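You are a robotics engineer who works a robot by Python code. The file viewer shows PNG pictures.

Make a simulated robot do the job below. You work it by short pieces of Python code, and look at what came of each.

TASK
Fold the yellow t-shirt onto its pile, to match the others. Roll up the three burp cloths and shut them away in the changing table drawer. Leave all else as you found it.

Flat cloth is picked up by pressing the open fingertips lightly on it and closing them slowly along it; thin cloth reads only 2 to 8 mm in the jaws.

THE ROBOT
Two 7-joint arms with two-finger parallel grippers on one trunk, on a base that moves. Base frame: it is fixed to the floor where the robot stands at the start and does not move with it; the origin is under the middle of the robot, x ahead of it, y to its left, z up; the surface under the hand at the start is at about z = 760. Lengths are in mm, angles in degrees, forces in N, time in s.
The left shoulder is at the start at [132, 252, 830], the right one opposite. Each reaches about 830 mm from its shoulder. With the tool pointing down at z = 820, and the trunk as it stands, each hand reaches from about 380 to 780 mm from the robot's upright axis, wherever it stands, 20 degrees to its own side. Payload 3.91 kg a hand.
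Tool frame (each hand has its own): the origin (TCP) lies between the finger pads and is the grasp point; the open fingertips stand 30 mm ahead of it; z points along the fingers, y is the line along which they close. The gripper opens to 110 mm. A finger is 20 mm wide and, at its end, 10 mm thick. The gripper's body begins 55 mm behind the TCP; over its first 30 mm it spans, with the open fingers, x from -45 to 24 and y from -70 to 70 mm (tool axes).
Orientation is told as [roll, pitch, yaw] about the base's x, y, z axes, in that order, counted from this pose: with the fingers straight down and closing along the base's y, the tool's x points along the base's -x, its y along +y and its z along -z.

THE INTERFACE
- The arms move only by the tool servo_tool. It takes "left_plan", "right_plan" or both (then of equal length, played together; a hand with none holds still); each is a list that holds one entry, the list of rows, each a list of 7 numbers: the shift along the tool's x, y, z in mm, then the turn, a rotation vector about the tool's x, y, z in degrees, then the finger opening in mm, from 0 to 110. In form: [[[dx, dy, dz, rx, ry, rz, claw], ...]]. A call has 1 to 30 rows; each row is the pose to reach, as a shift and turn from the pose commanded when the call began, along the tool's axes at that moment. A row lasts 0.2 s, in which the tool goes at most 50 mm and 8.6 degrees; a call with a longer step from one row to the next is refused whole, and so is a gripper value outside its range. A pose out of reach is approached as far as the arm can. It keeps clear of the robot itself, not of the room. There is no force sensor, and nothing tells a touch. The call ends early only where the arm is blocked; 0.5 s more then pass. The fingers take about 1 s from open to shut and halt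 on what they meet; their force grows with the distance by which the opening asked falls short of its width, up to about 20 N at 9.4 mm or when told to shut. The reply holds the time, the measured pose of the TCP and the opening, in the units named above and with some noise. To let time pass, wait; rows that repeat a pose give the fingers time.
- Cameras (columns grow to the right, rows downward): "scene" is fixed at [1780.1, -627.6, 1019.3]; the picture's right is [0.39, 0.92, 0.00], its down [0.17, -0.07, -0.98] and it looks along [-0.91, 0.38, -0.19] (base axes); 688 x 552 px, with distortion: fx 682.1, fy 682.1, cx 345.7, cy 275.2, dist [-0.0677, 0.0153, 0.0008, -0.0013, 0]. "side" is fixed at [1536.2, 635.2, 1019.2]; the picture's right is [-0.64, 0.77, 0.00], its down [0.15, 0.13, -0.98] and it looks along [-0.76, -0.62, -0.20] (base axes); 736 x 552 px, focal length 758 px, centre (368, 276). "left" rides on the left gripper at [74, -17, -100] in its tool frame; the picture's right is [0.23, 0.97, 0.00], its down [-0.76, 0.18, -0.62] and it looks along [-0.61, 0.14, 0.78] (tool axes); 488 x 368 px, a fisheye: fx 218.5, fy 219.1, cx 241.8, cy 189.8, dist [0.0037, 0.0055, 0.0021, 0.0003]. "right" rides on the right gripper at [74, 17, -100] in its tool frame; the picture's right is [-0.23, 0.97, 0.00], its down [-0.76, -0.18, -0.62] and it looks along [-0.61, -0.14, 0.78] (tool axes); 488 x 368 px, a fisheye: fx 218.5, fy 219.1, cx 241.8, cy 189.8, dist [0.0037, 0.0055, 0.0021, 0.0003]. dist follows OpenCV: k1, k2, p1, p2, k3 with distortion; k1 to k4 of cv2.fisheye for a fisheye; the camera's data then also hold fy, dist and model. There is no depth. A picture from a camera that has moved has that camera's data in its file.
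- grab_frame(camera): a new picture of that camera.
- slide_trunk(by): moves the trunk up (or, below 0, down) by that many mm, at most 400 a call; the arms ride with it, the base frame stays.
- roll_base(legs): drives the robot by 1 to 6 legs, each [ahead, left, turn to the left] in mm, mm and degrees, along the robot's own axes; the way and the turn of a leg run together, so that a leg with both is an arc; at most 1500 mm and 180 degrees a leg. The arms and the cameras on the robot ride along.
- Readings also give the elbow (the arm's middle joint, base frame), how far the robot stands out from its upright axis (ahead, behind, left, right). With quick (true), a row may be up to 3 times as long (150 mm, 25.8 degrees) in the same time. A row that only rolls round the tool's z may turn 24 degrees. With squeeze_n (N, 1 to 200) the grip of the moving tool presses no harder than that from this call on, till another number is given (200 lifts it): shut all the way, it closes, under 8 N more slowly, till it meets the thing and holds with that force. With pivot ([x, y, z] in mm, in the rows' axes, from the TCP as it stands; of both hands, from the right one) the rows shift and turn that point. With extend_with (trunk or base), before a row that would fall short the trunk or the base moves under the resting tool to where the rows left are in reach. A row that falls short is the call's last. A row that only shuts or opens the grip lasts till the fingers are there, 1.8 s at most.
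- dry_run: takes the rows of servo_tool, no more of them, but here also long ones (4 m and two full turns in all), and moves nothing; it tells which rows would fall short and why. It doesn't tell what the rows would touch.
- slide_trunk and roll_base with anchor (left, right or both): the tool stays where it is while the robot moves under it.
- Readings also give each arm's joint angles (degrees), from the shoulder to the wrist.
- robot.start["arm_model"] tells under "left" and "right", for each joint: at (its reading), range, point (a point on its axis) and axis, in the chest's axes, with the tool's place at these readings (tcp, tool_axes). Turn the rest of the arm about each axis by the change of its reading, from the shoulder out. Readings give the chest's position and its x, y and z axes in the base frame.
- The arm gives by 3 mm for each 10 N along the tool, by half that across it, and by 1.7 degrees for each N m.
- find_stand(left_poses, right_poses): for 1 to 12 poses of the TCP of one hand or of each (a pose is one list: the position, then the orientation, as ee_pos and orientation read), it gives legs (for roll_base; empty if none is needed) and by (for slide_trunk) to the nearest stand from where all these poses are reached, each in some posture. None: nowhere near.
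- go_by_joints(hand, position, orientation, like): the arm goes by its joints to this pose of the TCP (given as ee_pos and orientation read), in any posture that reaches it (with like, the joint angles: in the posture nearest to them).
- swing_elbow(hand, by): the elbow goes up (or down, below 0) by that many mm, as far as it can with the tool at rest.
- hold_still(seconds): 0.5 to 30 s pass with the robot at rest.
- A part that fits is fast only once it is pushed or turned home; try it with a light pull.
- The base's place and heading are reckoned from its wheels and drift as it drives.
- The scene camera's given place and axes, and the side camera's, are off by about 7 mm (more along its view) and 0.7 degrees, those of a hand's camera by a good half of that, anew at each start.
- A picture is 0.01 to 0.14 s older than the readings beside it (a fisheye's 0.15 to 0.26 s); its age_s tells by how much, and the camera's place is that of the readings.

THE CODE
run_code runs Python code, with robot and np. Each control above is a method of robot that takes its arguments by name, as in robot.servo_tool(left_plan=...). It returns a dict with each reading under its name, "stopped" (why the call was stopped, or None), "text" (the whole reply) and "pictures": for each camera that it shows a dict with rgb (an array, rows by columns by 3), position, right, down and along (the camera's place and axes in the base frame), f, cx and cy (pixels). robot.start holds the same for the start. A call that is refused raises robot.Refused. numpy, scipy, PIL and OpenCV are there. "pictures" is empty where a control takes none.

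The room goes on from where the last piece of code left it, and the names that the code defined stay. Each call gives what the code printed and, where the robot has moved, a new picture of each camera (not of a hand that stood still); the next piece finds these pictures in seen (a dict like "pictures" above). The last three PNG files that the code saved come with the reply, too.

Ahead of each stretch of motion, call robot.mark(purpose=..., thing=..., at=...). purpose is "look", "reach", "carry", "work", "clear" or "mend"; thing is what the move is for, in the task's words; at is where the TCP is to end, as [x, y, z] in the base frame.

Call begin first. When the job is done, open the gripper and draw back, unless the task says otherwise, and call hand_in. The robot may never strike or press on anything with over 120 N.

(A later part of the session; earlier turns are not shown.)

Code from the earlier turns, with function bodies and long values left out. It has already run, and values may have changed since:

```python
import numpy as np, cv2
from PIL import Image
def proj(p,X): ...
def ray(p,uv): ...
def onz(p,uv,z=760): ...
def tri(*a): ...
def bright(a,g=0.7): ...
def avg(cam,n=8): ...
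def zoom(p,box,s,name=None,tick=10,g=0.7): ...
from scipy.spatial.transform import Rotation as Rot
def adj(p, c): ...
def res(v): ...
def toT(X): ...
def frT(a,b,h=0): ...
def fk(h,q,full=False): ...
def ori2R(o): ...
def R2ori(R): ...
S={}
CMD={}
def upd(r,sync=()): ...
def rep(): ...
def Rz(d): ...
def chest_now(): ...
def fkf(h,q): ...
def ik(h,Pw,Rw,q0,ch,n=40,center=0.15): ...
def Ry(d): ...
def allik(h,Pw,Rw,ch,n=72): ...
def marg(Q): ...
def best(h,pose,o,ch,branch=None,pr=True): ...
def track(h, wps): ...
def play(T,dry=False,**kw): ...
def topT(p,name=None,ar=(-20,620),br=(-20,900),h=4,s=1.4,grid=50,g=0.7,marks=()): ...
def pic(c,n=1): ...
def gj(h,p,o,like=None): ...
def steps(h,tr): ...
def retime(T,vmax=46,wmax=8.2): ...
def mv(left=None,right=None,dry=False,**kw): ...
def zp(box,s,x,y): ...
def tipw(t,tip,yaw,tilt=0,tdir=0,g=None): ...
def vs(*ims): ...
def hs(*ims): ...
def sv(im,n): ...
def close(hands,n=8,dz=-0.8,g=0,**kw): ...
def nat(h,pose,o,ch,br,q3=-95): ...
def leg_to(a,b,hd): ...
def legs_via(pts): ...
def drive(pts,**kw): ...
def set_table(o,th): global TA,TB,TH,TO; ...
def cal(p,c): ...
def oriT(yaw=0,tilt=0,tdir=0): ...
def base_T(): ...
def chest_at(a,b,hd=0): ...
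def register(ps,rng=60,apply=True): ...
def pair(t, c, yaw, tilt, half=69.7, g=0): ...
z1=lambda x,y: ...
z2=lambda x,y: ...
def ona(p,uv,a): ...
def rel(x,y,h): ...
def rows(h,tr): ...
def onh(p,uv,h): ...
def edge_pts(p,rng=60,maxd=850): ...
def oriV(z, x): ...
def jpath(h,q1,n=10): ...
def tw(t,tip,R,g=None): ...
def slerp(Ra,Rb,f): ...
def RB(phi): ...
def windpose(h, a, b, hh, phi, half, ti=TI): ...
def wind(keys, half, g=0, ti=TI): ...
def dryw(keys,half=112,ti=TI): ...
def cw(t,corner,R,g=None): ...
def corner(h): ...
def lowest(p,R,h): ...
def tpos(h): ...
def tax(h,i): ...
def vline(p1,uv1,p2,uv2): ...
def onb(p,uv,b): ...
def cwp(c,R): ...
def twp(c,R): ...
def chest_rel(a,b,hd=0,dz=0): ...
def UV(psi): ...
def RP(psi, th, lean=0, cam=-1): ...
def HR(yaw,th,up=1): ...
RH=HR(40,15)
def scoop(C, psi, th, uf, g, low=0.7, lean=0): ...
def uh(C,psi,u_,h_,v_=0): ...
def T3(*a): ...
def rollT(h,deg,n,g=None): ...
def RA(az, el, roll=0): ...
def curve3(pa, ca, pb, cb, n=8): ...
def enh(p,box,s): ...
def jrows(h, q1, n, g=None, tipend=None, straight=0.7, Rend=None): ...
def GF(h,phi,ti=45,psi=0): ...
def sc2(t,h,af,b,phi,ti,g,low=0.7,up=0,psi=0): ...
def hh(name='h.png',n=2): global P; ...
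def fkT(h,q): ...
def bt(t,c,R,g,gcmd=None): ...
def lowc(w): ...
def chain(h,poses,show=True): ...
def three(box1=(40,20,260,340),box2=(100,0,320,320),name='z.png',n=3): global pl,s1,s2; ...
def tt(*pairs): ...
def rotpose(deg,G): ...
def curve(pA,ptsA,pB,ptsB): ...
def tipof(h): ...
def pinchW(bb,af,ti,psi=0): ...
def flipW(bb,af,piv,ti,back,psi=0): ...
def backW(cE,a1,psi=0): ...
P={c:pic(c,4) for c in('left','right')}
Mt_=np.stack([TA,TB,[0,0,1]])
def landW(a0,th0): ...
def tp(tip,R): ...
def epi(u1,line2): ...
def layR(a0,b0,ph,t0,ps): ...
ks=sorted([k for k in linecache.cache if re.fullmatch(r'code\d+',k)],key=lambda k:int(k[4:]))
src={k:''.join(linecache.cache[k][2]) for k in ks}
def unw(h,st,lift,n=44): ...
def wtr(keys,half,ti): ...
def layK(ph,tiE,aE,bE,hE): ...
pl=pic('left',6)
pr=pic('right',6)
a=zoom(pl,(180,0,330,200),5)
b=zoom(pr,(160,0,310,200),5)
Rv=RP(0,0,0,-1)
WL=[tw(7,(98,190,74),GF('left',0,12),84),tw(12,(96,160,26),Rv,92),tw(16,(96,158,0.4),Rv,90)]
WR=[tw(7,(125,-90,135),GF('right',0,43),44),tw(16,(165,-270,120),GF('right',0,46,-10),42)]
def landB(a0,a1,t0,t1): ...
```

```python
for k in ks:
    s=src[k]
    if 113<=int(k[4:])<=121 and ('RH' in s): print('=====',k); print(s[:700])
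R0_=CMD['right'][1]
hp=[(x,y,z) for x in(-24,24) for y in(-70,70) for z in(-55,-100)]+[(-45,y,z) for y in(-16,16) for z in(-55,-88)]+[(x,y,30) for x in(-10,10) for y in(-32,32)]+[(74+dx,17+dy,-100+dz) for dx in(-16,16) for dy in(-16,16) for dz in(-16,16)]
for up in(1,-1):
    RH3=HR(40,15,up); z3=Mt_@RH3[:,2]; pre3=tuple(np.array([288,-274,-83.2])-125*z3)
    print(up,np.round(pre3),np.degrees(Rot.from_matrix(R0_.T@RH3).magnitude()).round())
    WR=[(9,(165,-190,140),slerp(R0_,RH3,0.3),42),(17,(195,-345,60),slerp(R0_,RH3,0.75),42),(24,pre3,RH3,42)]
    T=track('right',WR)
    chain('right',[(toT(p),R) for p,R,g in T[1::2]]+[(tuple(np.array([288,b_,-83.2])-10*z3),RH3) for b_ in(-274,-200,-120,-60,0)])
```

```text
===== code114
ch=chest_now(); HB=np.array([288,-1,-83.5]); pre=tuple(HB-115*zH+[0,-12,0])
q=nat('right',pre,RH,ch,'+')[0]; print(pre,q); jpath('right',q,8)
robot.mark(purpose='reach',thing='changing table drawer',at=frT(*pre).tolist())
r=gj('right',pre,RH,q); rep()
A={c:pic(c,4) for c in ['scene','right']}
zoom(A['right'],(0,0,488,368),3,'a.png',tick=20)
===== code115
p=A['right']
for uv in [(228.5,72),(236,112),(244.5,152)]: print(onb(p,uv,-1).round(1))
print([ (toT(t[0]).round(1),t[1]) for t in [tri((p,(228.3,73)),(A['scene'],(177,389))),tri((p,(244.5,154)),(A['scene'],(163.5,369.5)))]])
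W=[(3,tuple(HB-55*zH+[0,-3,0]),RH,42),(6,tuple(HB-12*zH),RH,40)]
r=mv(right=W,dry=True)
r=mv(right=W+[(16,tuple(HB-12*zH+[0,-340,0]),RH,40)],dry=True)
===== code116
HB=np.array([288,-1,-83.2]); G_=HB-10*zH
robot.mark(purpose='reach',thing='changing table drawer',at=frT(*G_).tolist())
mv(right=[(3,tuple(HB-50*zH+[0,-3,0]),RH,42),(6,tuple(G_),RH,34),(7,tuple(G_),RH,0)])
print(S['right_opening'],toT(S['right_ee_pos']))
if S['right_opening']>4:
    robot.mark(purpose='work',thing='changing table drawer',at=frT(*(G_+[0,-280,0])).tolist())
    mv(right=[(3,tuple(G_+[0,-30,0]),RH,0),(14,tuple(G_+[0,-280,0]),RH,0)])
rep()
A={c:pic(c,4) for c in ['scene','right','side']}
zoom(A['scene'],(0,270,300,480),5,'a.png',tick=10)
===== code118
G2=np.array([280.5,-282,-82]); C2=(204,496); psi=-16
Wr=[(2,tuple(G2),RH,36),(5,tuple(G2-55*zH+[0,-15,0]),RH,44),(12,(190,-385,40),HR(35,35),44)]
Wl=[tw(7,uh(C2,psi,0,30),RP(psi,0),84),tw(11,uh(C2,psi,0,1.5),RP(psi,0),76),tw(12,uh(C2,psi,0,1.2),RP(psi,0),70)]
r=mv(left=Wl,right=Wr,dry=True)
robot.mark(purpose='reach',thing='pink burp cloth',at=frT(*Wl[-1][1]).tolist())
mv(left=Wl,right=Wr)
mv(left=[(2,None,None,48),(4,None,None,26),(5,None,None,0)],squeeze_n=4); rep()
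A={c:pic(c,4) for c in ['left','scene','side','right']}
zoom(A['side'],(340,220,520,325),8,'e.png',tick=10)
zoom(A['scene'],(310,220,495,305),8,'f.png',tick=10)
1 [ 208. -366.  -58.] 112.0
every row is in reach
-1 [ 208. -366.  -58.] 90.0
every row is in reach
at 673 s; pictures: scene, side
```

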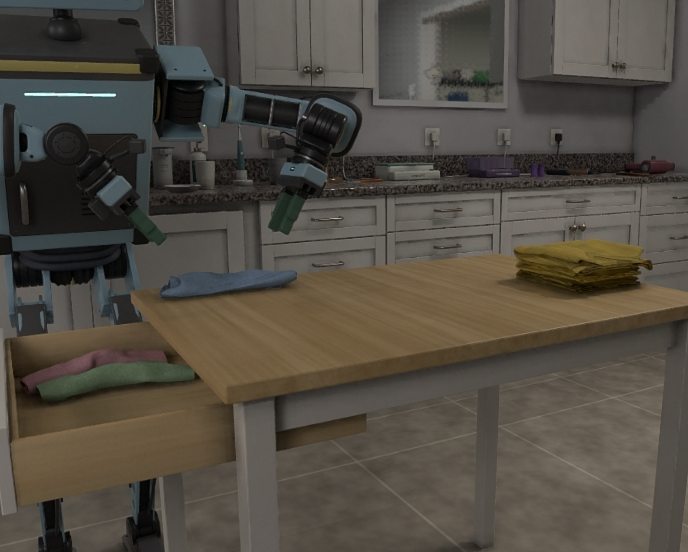

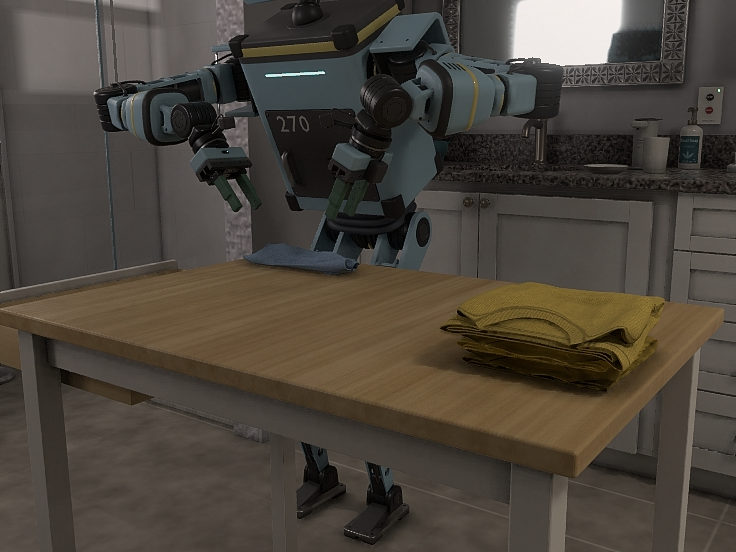

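```python
RH3=HR(40,15,1); z3=Mt_@RH3[:,2]; pre3=tuple(np.array([288,-274,-83.2])-125*z3); print(np.degrees(Rot.from_matrix(RH.T@RH3).magnitude()))
WL=[tw(7,(98,192,76),GF('left',0,12),84),tw(12,(96,161,28),Rv,92),tw(16,(96,158,0.6),Rv,90)]
WR=[(8,(140,-140,165),slerp(R0_,RH3,0.12),42),(16,(185,-320,140),slerp(R0_,RH3,0.3),42)]
r=mv(left=WL,right=WR,dry=True)
if 'every row' in r['text']:
    robot.mark(purpose='reach',thing='blue burp cloth',at=frT(*WL[-1][1]).tolist())
    mv(left=WL,right=WR); rep()
    mv(left=[(1,None,None,45),(2,None,None,20),(3,None,None,0)],squeeze_n=4); rep()
    hh(); s1=pic('scene',3); s2=pic('side',3)
    Image.fromarray(np.hstack([zoom(s1,(130,220,320,320),5),zoom(s2,(190,200,380,300),5)])).save('z.png')
```

```text
0.0
left rows 16 max step 13.8 mm 3.2 deg
right rows 16 max step 28.7 mm 3.0 deg
every row is in reach
left T [ 95.6 157.7  30.7] cmd [ 96.  158.   30.6] ori [0.8, -0.3, 90.8] open 89.9 q [82, 49, -77, 116, -115, 88, -26] elb [-58. 422. 250.]
right T [ 184.1 -319.5  140.4] cmd [ 185. -320.  140.] ori [-31.3, 49.7, -134.4] open 43.0 q [88, 65, -74, 96, -48, 54, -52] elb [-107. -602.  302.]
t 677.1 stopped None base [159.2, -659.4, 1.0] chest [206.3, -658.5, 1146.4] trunk [-401.0, 114.0] out [571.0, 291.0, 555.0, 611.0]
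left T [ 95.8 155.9  30.8] cmd [ 96.  158.   30.6] ori [0.7, -0.2, 90.8] open 16.4 q [82, 49, -77, 116, -115, 88, -26] elb [-58. 420. 248.]
right T [ 184.1 -319.5  140.4] cmd [ 185. -320.  140.] ori [-31.4, 49.6, -134.2] open 43.0 q [88, 65, -74, 96, -48, 54, -52] elb [-107. -602.  302.]
t 682.7 stopped None base [159.2, -659.4, 1.0] chest [206.2, -658.5, 1146.4] trunk [-401.0, 114.0] out [571.0, 291.0, 554.0, 611.0]
at 683 s; pictures: scene, right, left, side, h.png, z.png
```

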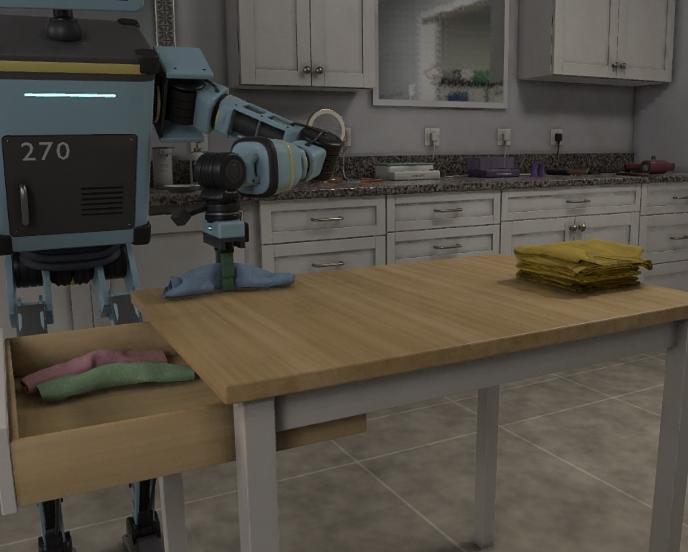

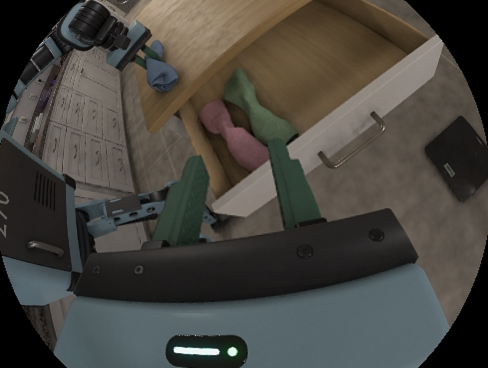

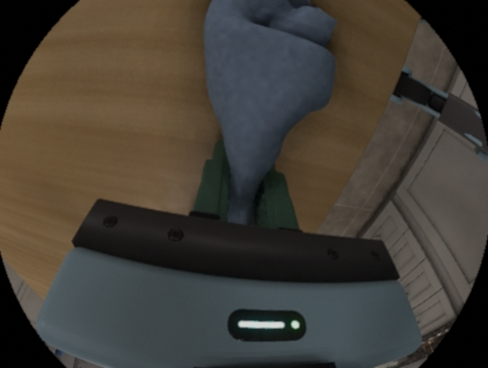

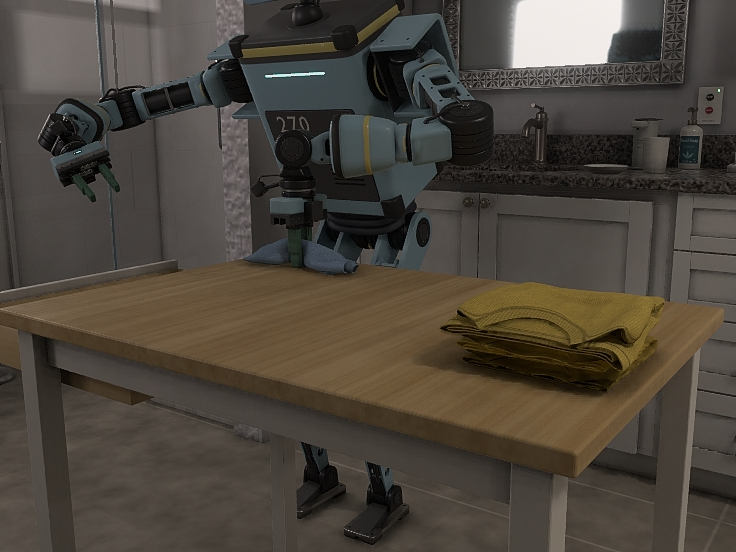

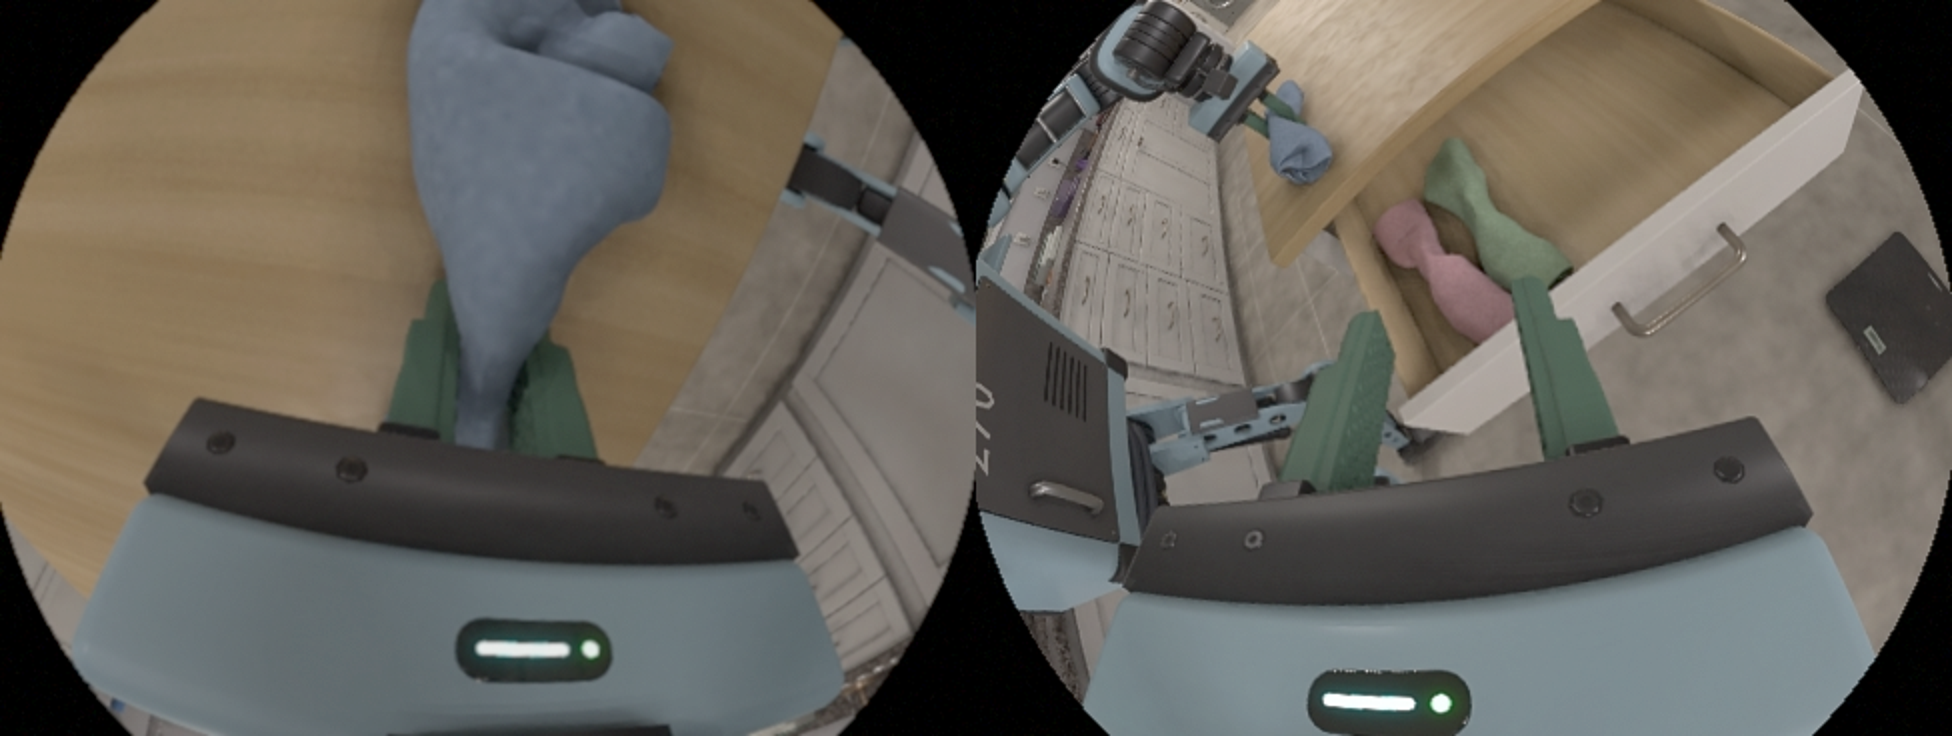

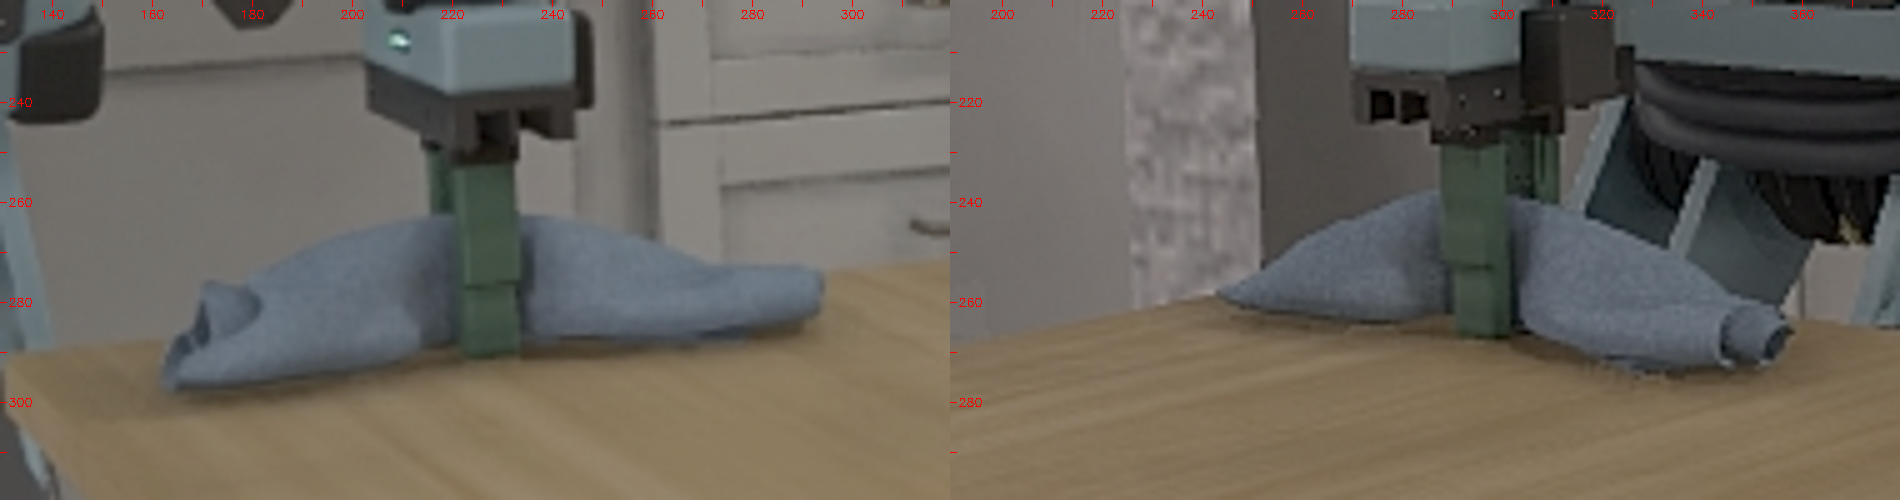

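```python
r=robot.grab_frame(camera='left'); print(r.get('left_opening'))
for a0,a1,t0,t1 in((312,284,-8,-6),(316,286,-13,-10),(320,288,-18,-14),(320,288,-24,-18)):
    WL=[tw(4,(98,155,50),Rv,0),tw(9,(140,95,120),RP(0,0.25*t0,0,-1),0),tw(14,(230,-25,132),RP(0,0.7*t0,0,-1),0),tw(19,(a0-8,-114,98),RP(0,t0,0,-1),0)]+[tw(23+3*i,*x,0) for i,x in enumerate(landB(a0,a1,t0,t1))]
    print(a0,a1,t0,t1); r=mv(left=WL,dry=True)
```

```text
None
312 284 -8 -6
left rows 38 max step 33.3 mm 1.5 deg
left hand would fall short: row 19, 20, 21, 22, 23, 24, 25, 26, 27, 28, 29, 30 (row 19: the arm would meet the robot's body; short by 12.0 mm and 0.0 degrees; the last pose is in reach with the trunk moved by -150.0 mm; with extend_with the robot looks for a place from which the rows are in reach)
316 286 -13 -10
left rows 38 max step 33.0 mm 1.5 deg
left hand would fall short: row 23, 24, 25, 26, 27, 28, 29 (row 23: the arm would meet the robot's body; short by 10.0 mm and 2.0 degrees; another posture of the arm reaches the last pose; with extend_with the robot looks for a place from which the rows are in reach)
320 288 -18 -14
left rows 38 max step 32.8 mm 1.8 deg
left hand would fall short: row 25, 26 (row 25: the arm would meet the robot's body; short by 5.0 mm and 1.0 degrees; another posture of the arm reaches the last pose; with extend_with the robot looks for a place from which the rows are in reach)
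320 288 -24 -18
left rows 38 max step 32.6 mm 2.4 deg
every row is in reach
at 683 s; pictures: scene, side
```

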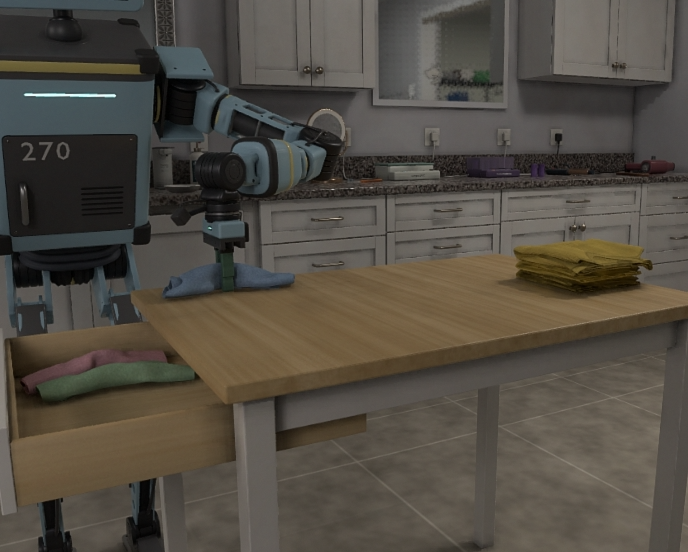

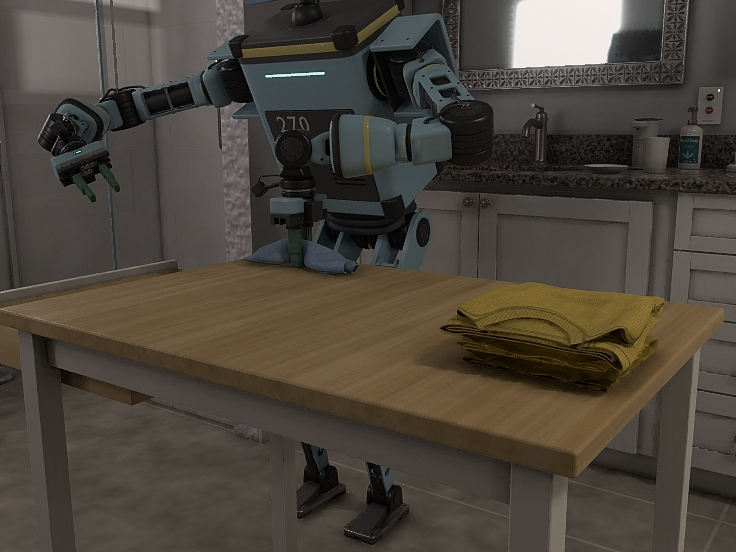

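```python
WL=[tw(5,(98,155,52),Rv,0),tw(11,(140,95,122),RP(0,-3,0,-1),0),tw(17,(220,-25,130),RP(0,-8,0,-1),0),tw(23,(284,-114,92),RP(0,-12,0,-1),0)]
r=mv(left=WL,dry=True)
if 'every row' in r['text']:
    robot.mark(purpose='carry',thing='blue burp cloth',at=frT(*WL[-1][1]).tolist())
    mv(left=WL); rep()
    hh(n=3); s1=pic('scene',4); s2=pic('side',4)
    Image.fromarray(np.hstack([zoom(s1,(0,200,240,420),4),zoom(s2,(20,130,260,350),4)])).save('z.png')
```

```text
left rows 23 max step 26.7 mm 0.9 deg
every row is in reach
left T [ 277.7 -114.2  118.3] cmd [ 277.8 -114.   121.3] ori [-10.9, -0.3, 90.7] open 16.4 q [102, -4, -78, 57, -119, 87, -31] elb [ 62. 130. 298.]
right T [ 184.1 -319.5  140.5] cmd [ 185. -320.  140.] ori [-31.4, 49.6, -134.2] open 43.0 q [88, 65, -74, 96, -48, 54, -52] elb [-107. -602.  302.]
t 687.8 stopped None base [159.2, -659.5, 1.0] chest [206.2, -658.5, 1146.4] trunk [-401.0, 114.0] out [646.0, 291.0, 311.0, 611.0]
at 689 s; pictures: scene, left, side, h.png, z.png
```

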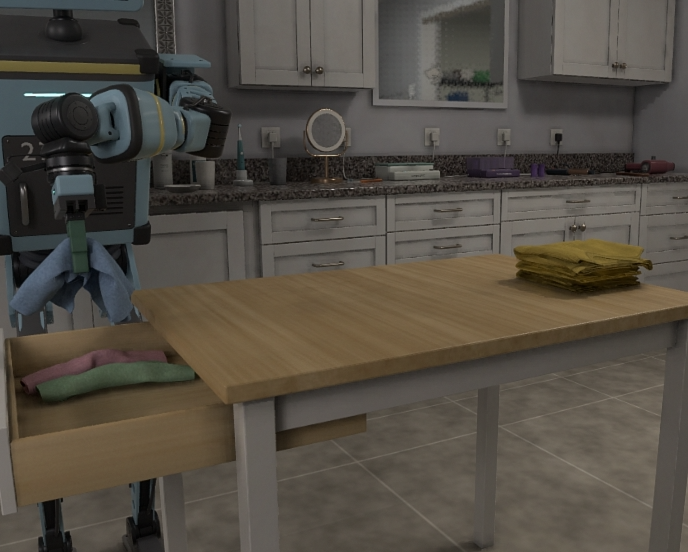

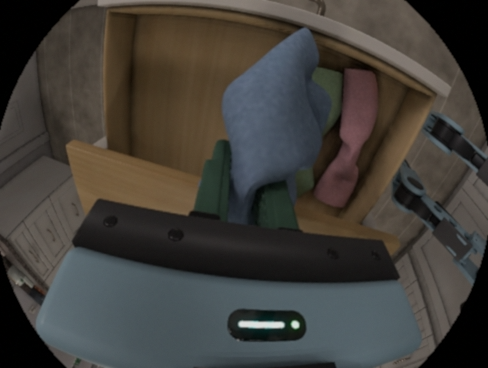

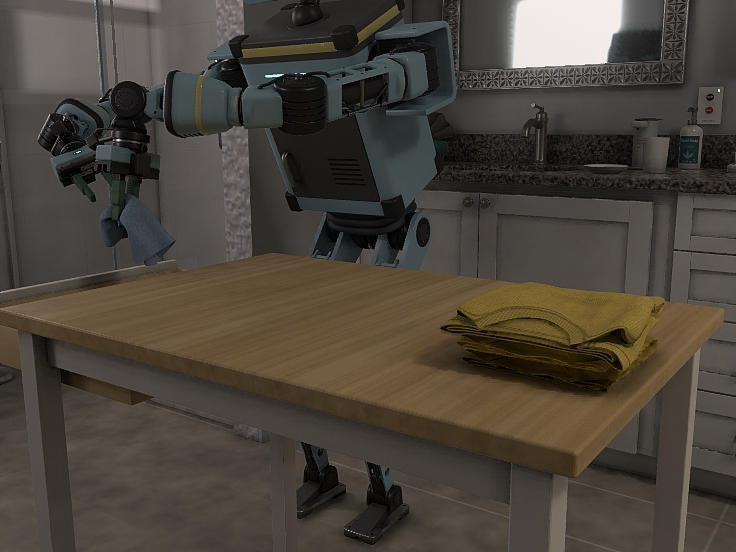

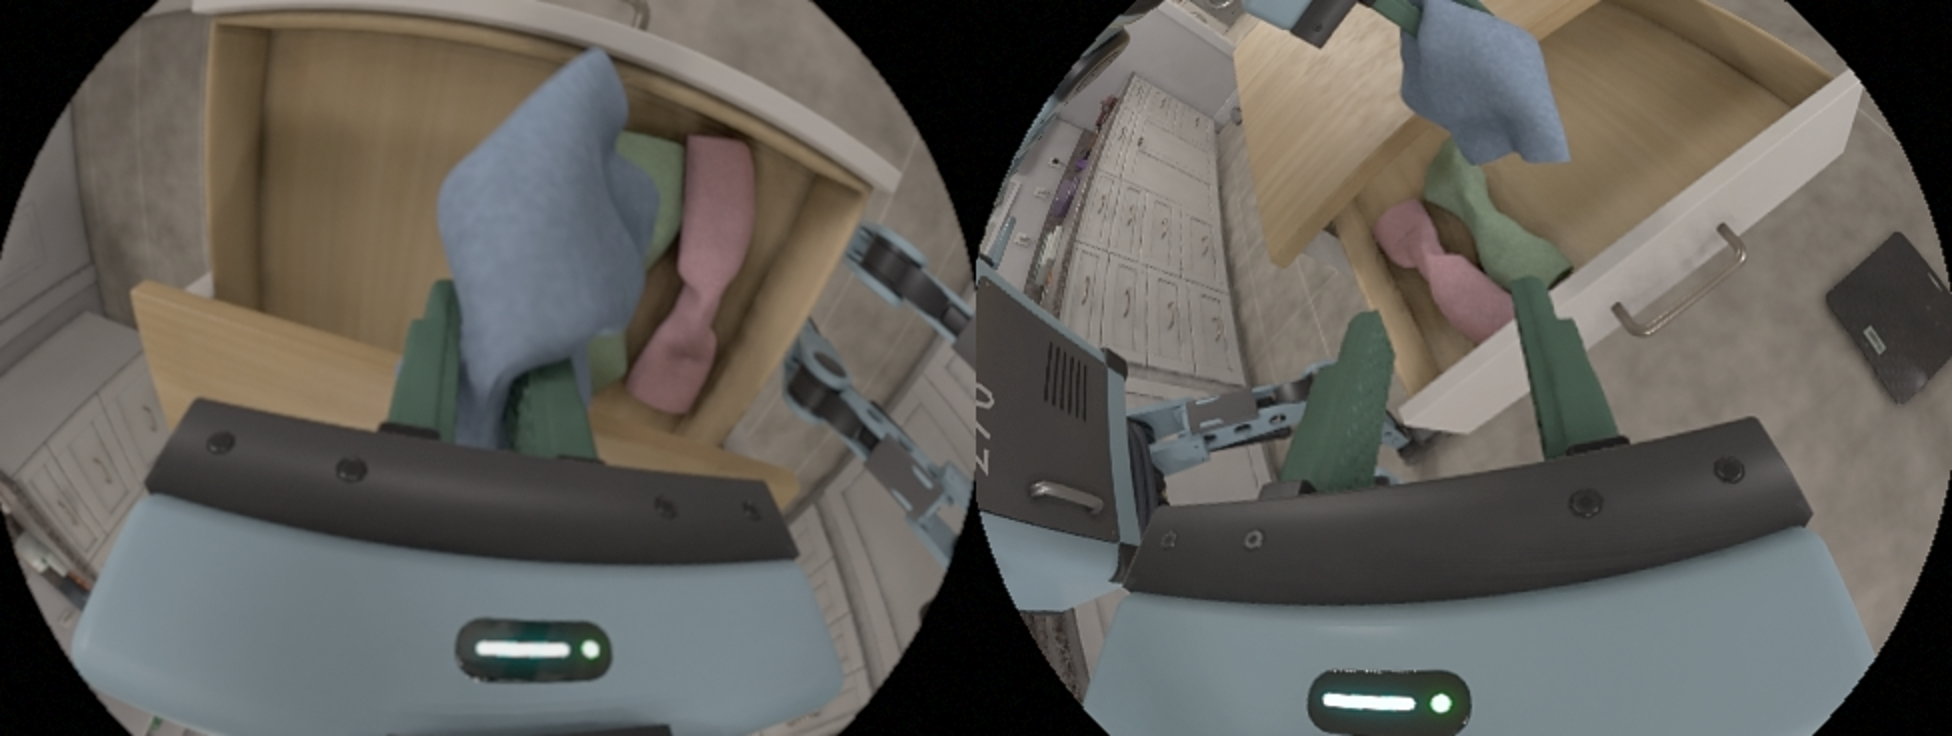

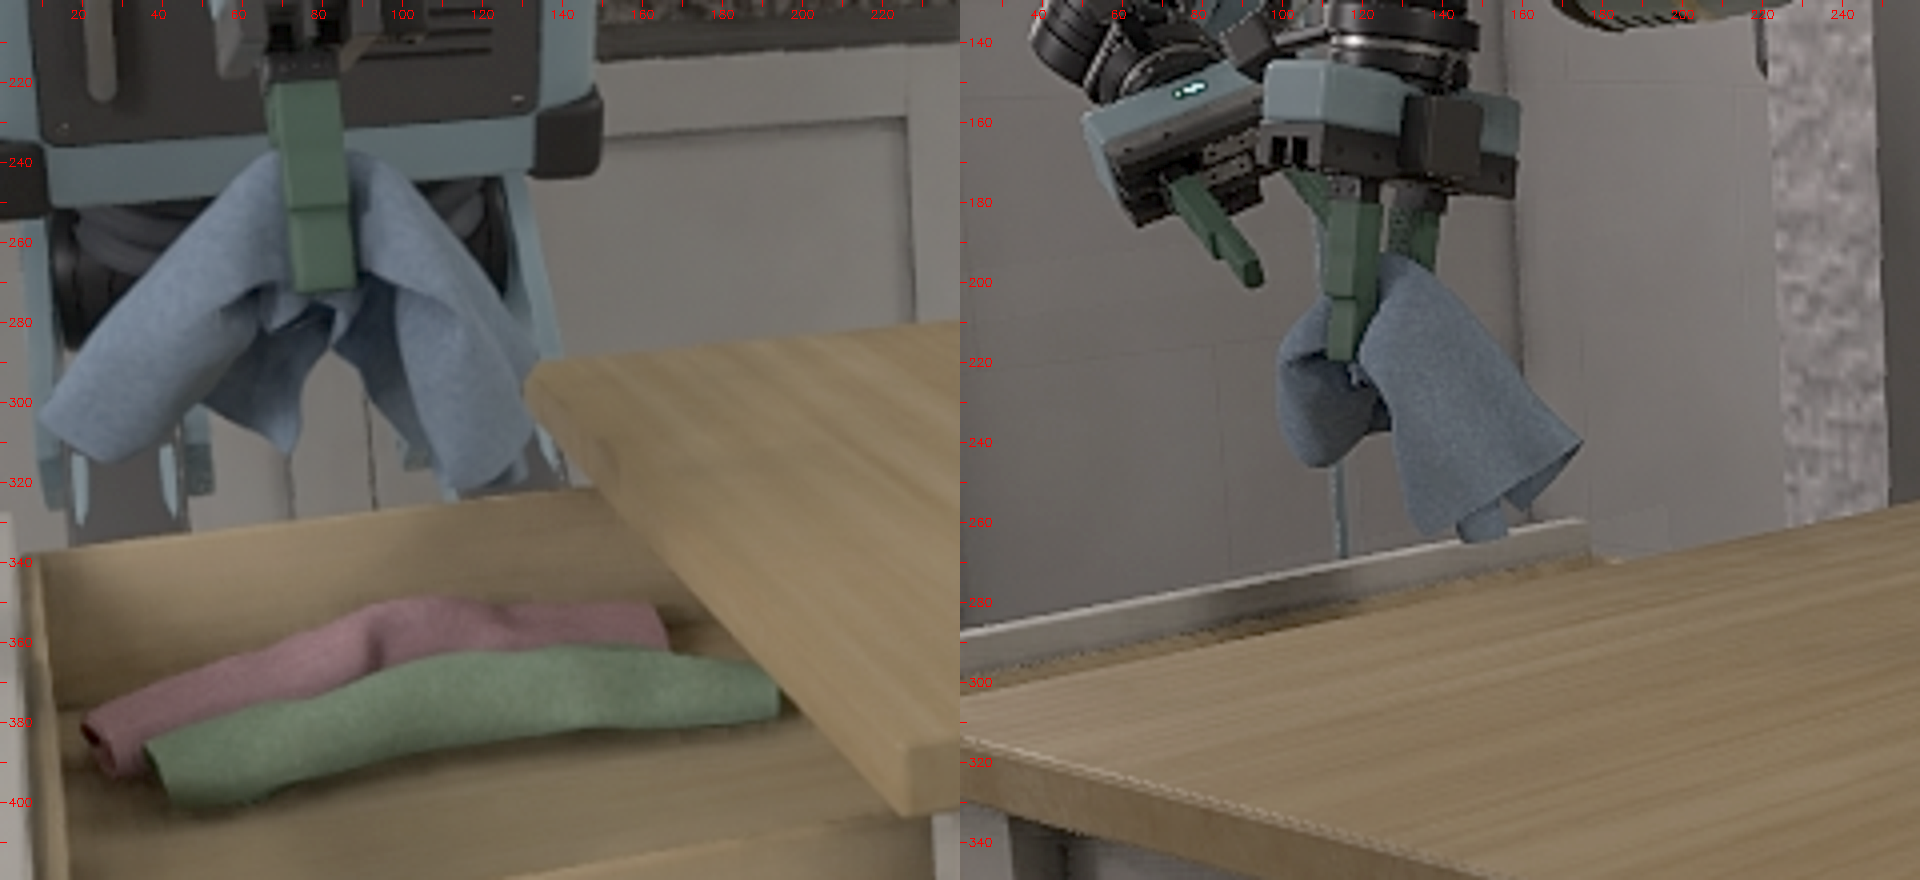

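```python
pl=P['left']; pr=P['right']
print('right tip',tt((s1,(10,303)),(pl,(299,24))),tt((s1,(10,303)),(pr,(296,80))))
print('right low',tt((s1,(25,314)),(s2,(110,245))))
print('left core',tt((s1,(124,321)),(s2,(150,264))))
print('left far low',tt((s1,(110,321)),(s2,(137,262))))
print('left outer',tt((s1,(138,291)),(s2,(174,240))))
print('left flap corner',tt((s1,(110,325)),(s2,(161,257))),tt((s1,(104,316)),(s2,(161,257))))
print('right flap corner',ona(s1,(72,313),255).round(),ona(s1,(72,313),235).round())
Image.fromarray(np.hstack([zoom(s1,(0,225,150,335),8),np.zeros((880,10,3),np.uint8),zoom(s2,(90,175,180,285),8)])).save('z.png')
Image.fromarray(np.hstack([topT(pl,ar=(60,420),br=(-240,100),s=2.6,h=-100,grid=25),topT(pr,ar=(60,420),br=(-240,100),s=2.6,h=-100,grid=25)])).save('t.png')
```

```text
right tip (array([ 270.3, -212.4,   53.3]), [2.9, 2.9]) (array([ 268.1, -210.1,   51.9]), [0.8, 0.8])
right low (array([ 256.6, -191.4,   31.3]), [0.6, 0.6])
left core (array([271. , -56. ,   8.2]), [0.8, 0.8])
left far low (array([282.8, -77.7,  12.6]), [0.3, 0.3])
left outer (array([237.1, -26.6,  48.2]), [3.9, 3.9])
left flap corner (array([233.5, -72.3,   5.1]), [10.0, 10.0]) (array([226.3, -79. ,  11. ]), [2.5, 2.5])
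right flap corner [ 255. -127.   25.] [ 235. -126.   21.]
at 689 s; pictures: z.png, t.png
```

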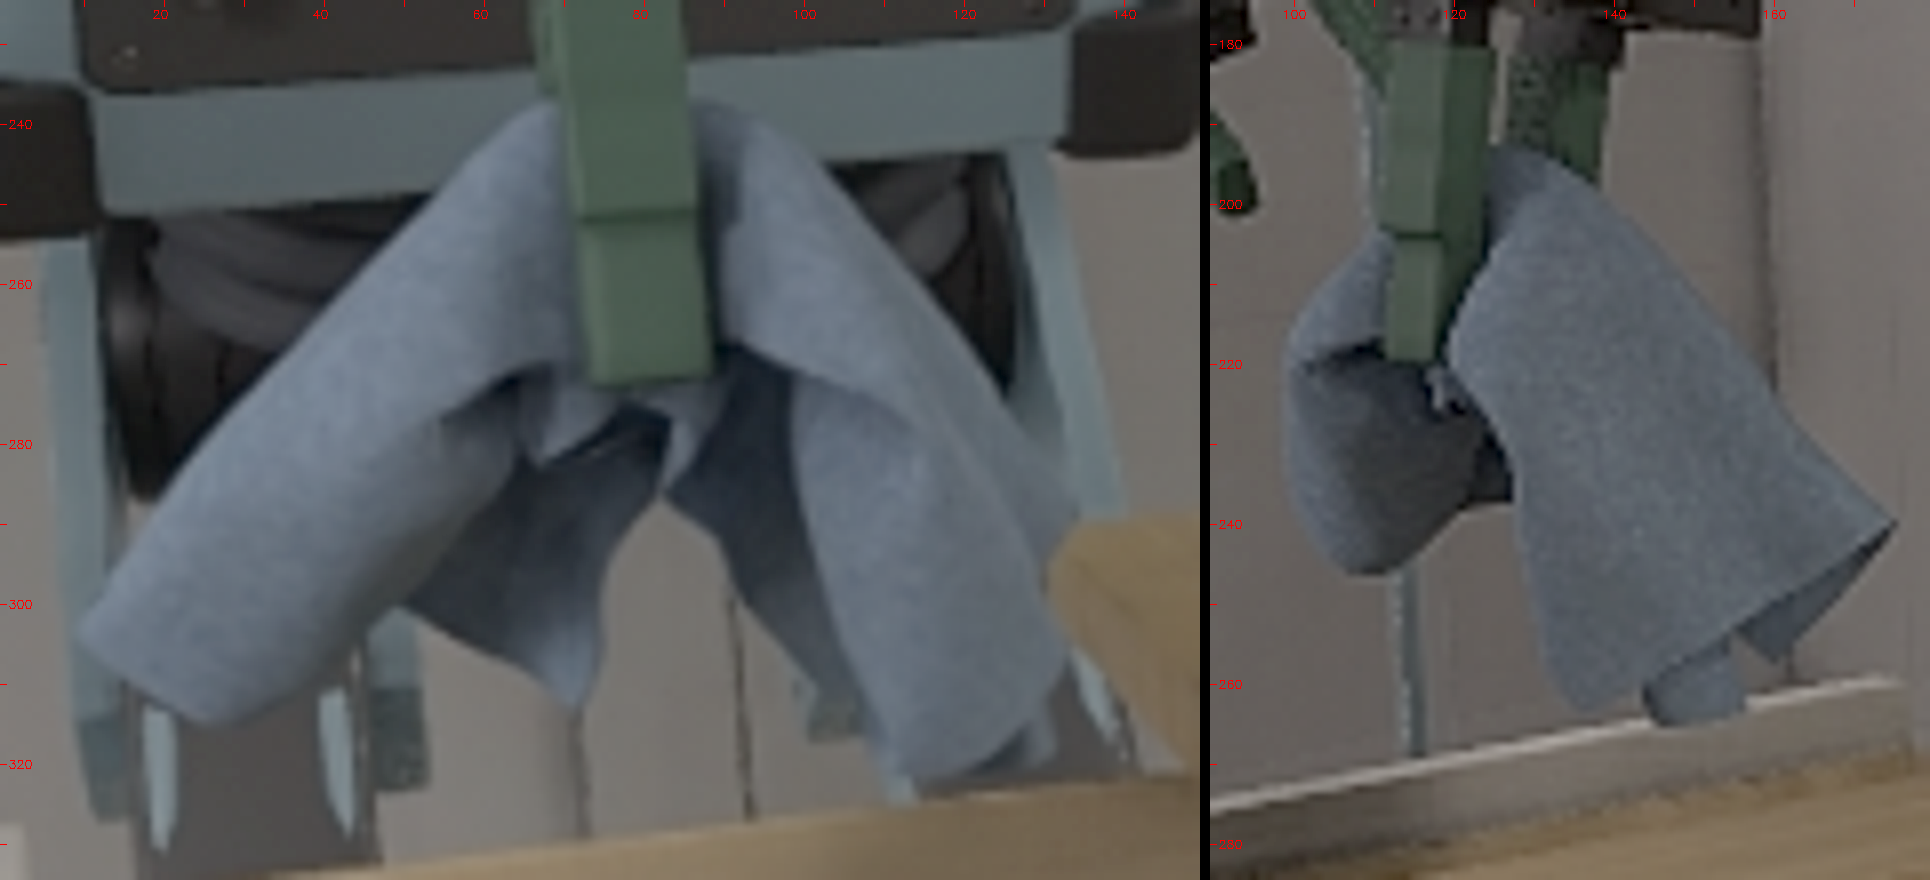

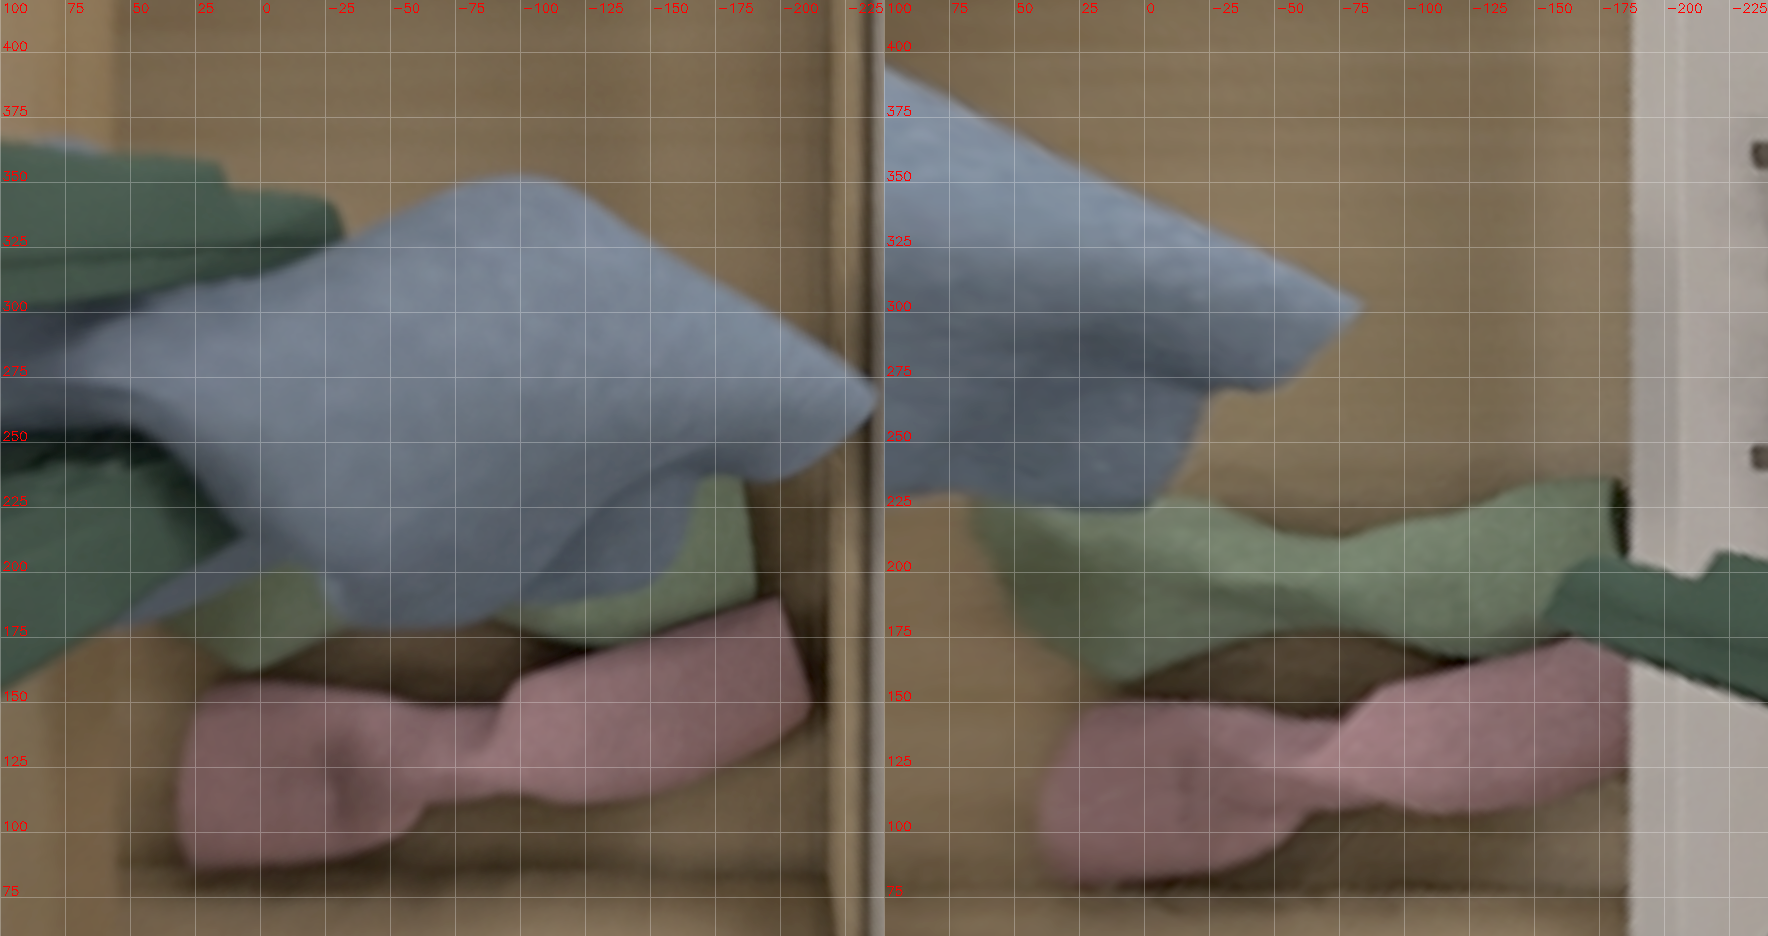

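```python
def land1(a0,t0):
    return [tw(5,(284+0.55*(a0-284),-111,48),RP(0,-12+0.6*(t0+12),3,-1),0),tw(9,(a0-8,-102,6),RP(0,t0+2,6,-1),0),tw(12,(a0,-80,-20),RP(0,t0,8,-1),0),tw(15,(a0-6,-62,-38),RP(0,t0,8,-1),0),
            tw(19,(a0-30,-63,-51),RP(0,t0+3,7,-1),0),tw(23,(a0-52,-68,-64),RP(0,t0+6,5,-1),0)]
def land2(a0,t0): return [tw(5,(a0-58,-72,-86),RP(0,t0+8,3,-1),0),tw(10,(a0-52,-70,-106),RP(0,t0+9,2,-1),0)]
for a0,t0 in((365,-28),(365,-33),(360,-30),(360,-36)):
    print(a0,t0); r=mv(left=land1(a0,t0)+[(w[0]+23,)+w[1:] for w in land2(a0,t0)],dry=True)
```

```text
365 -28
left rows 33 max step 14.0 mm 2.2 deg
every row is in reach
365 -33
left rows 33 max step 13.9 mm 2.8 deg
every row is in reach
360 -30
left rows 33 max step 13.6 mm 2.5 deg
every row is in reach
360 -36
left rows 33 max step 13.5 mm 3.2 deg
every row is in reach
at 689 s; pictures: scene, side
```

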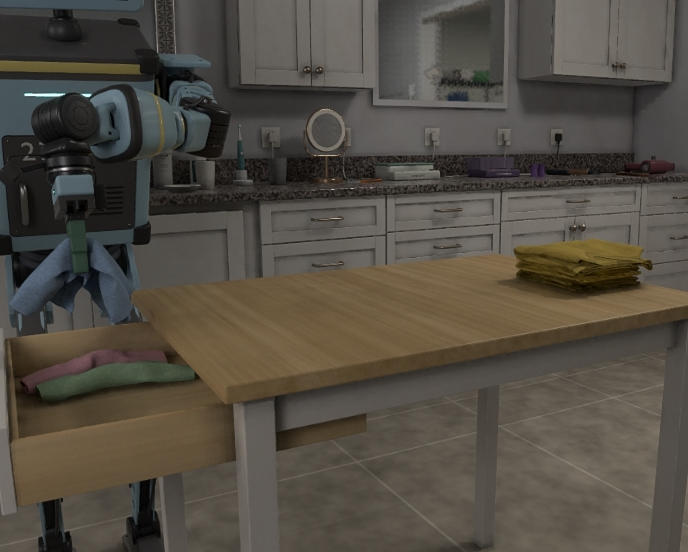

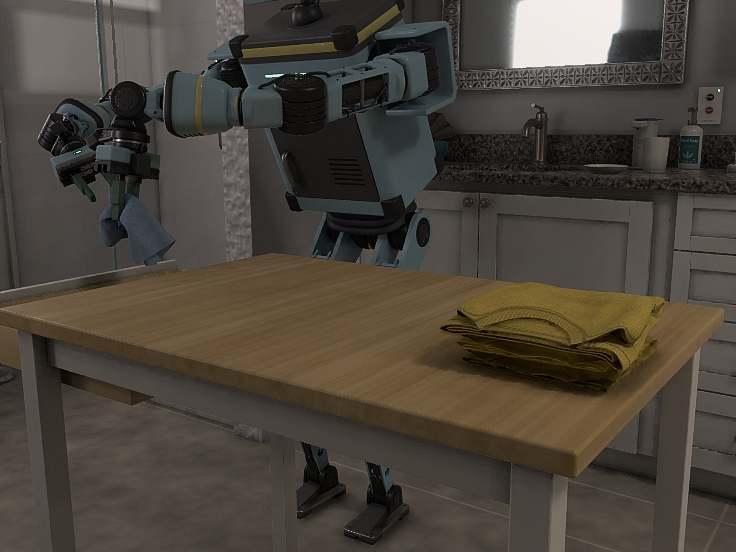

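```python
WL=land1(365,-29)[:3]+[tw(15,(362,-64,-34),RP(0,-29,8,-1),0)]
robot.mark(purpose='carry',thing='blue burp cloth',at=frT(300,-70,-78).tolist())
mv(left=WL); rep(); print(toT(np.array(S['left_ee_pos'])+30*ori2R(S['left_orientation'])[:,2]).round(1))
hh(n=3); s1=pic('scene',5); pr=P['right']
Image.fromarray(np.hstack([zoom(s1,(0,280,200,450),5),zoom(pr,(200,0,370,170),5)])).save('z.png')
```

```text
left T [345.9 -70.1 -13.5] cmd [347.6 -68.2  -8. ] ori [-28.3, -7.3, 94.5] open 16.4 q [94, -11, -91, 33, -135, 62, -30] elb [ 36.  96. 250.]
right T [ 184.1 -319.6  140.4] cmd [ 185. -320.  140.] ori [-31.4, 49.5, -134.4] open 43.0 q [88, 65, -74, 96, -48, 54, -52] elb [-107. -602.  302.]
t 692.3 stopped None base [159.1, -659.4, 1.0] chest [206.3, -658.6, 1146.4] trunk [-401.0, 114.0] out [700.0, 291.0, 317.0, 611.0]
[359.9 -65.9 -39.7]
at 693 s; pictures: scene, left, side, h.png, z.png
```

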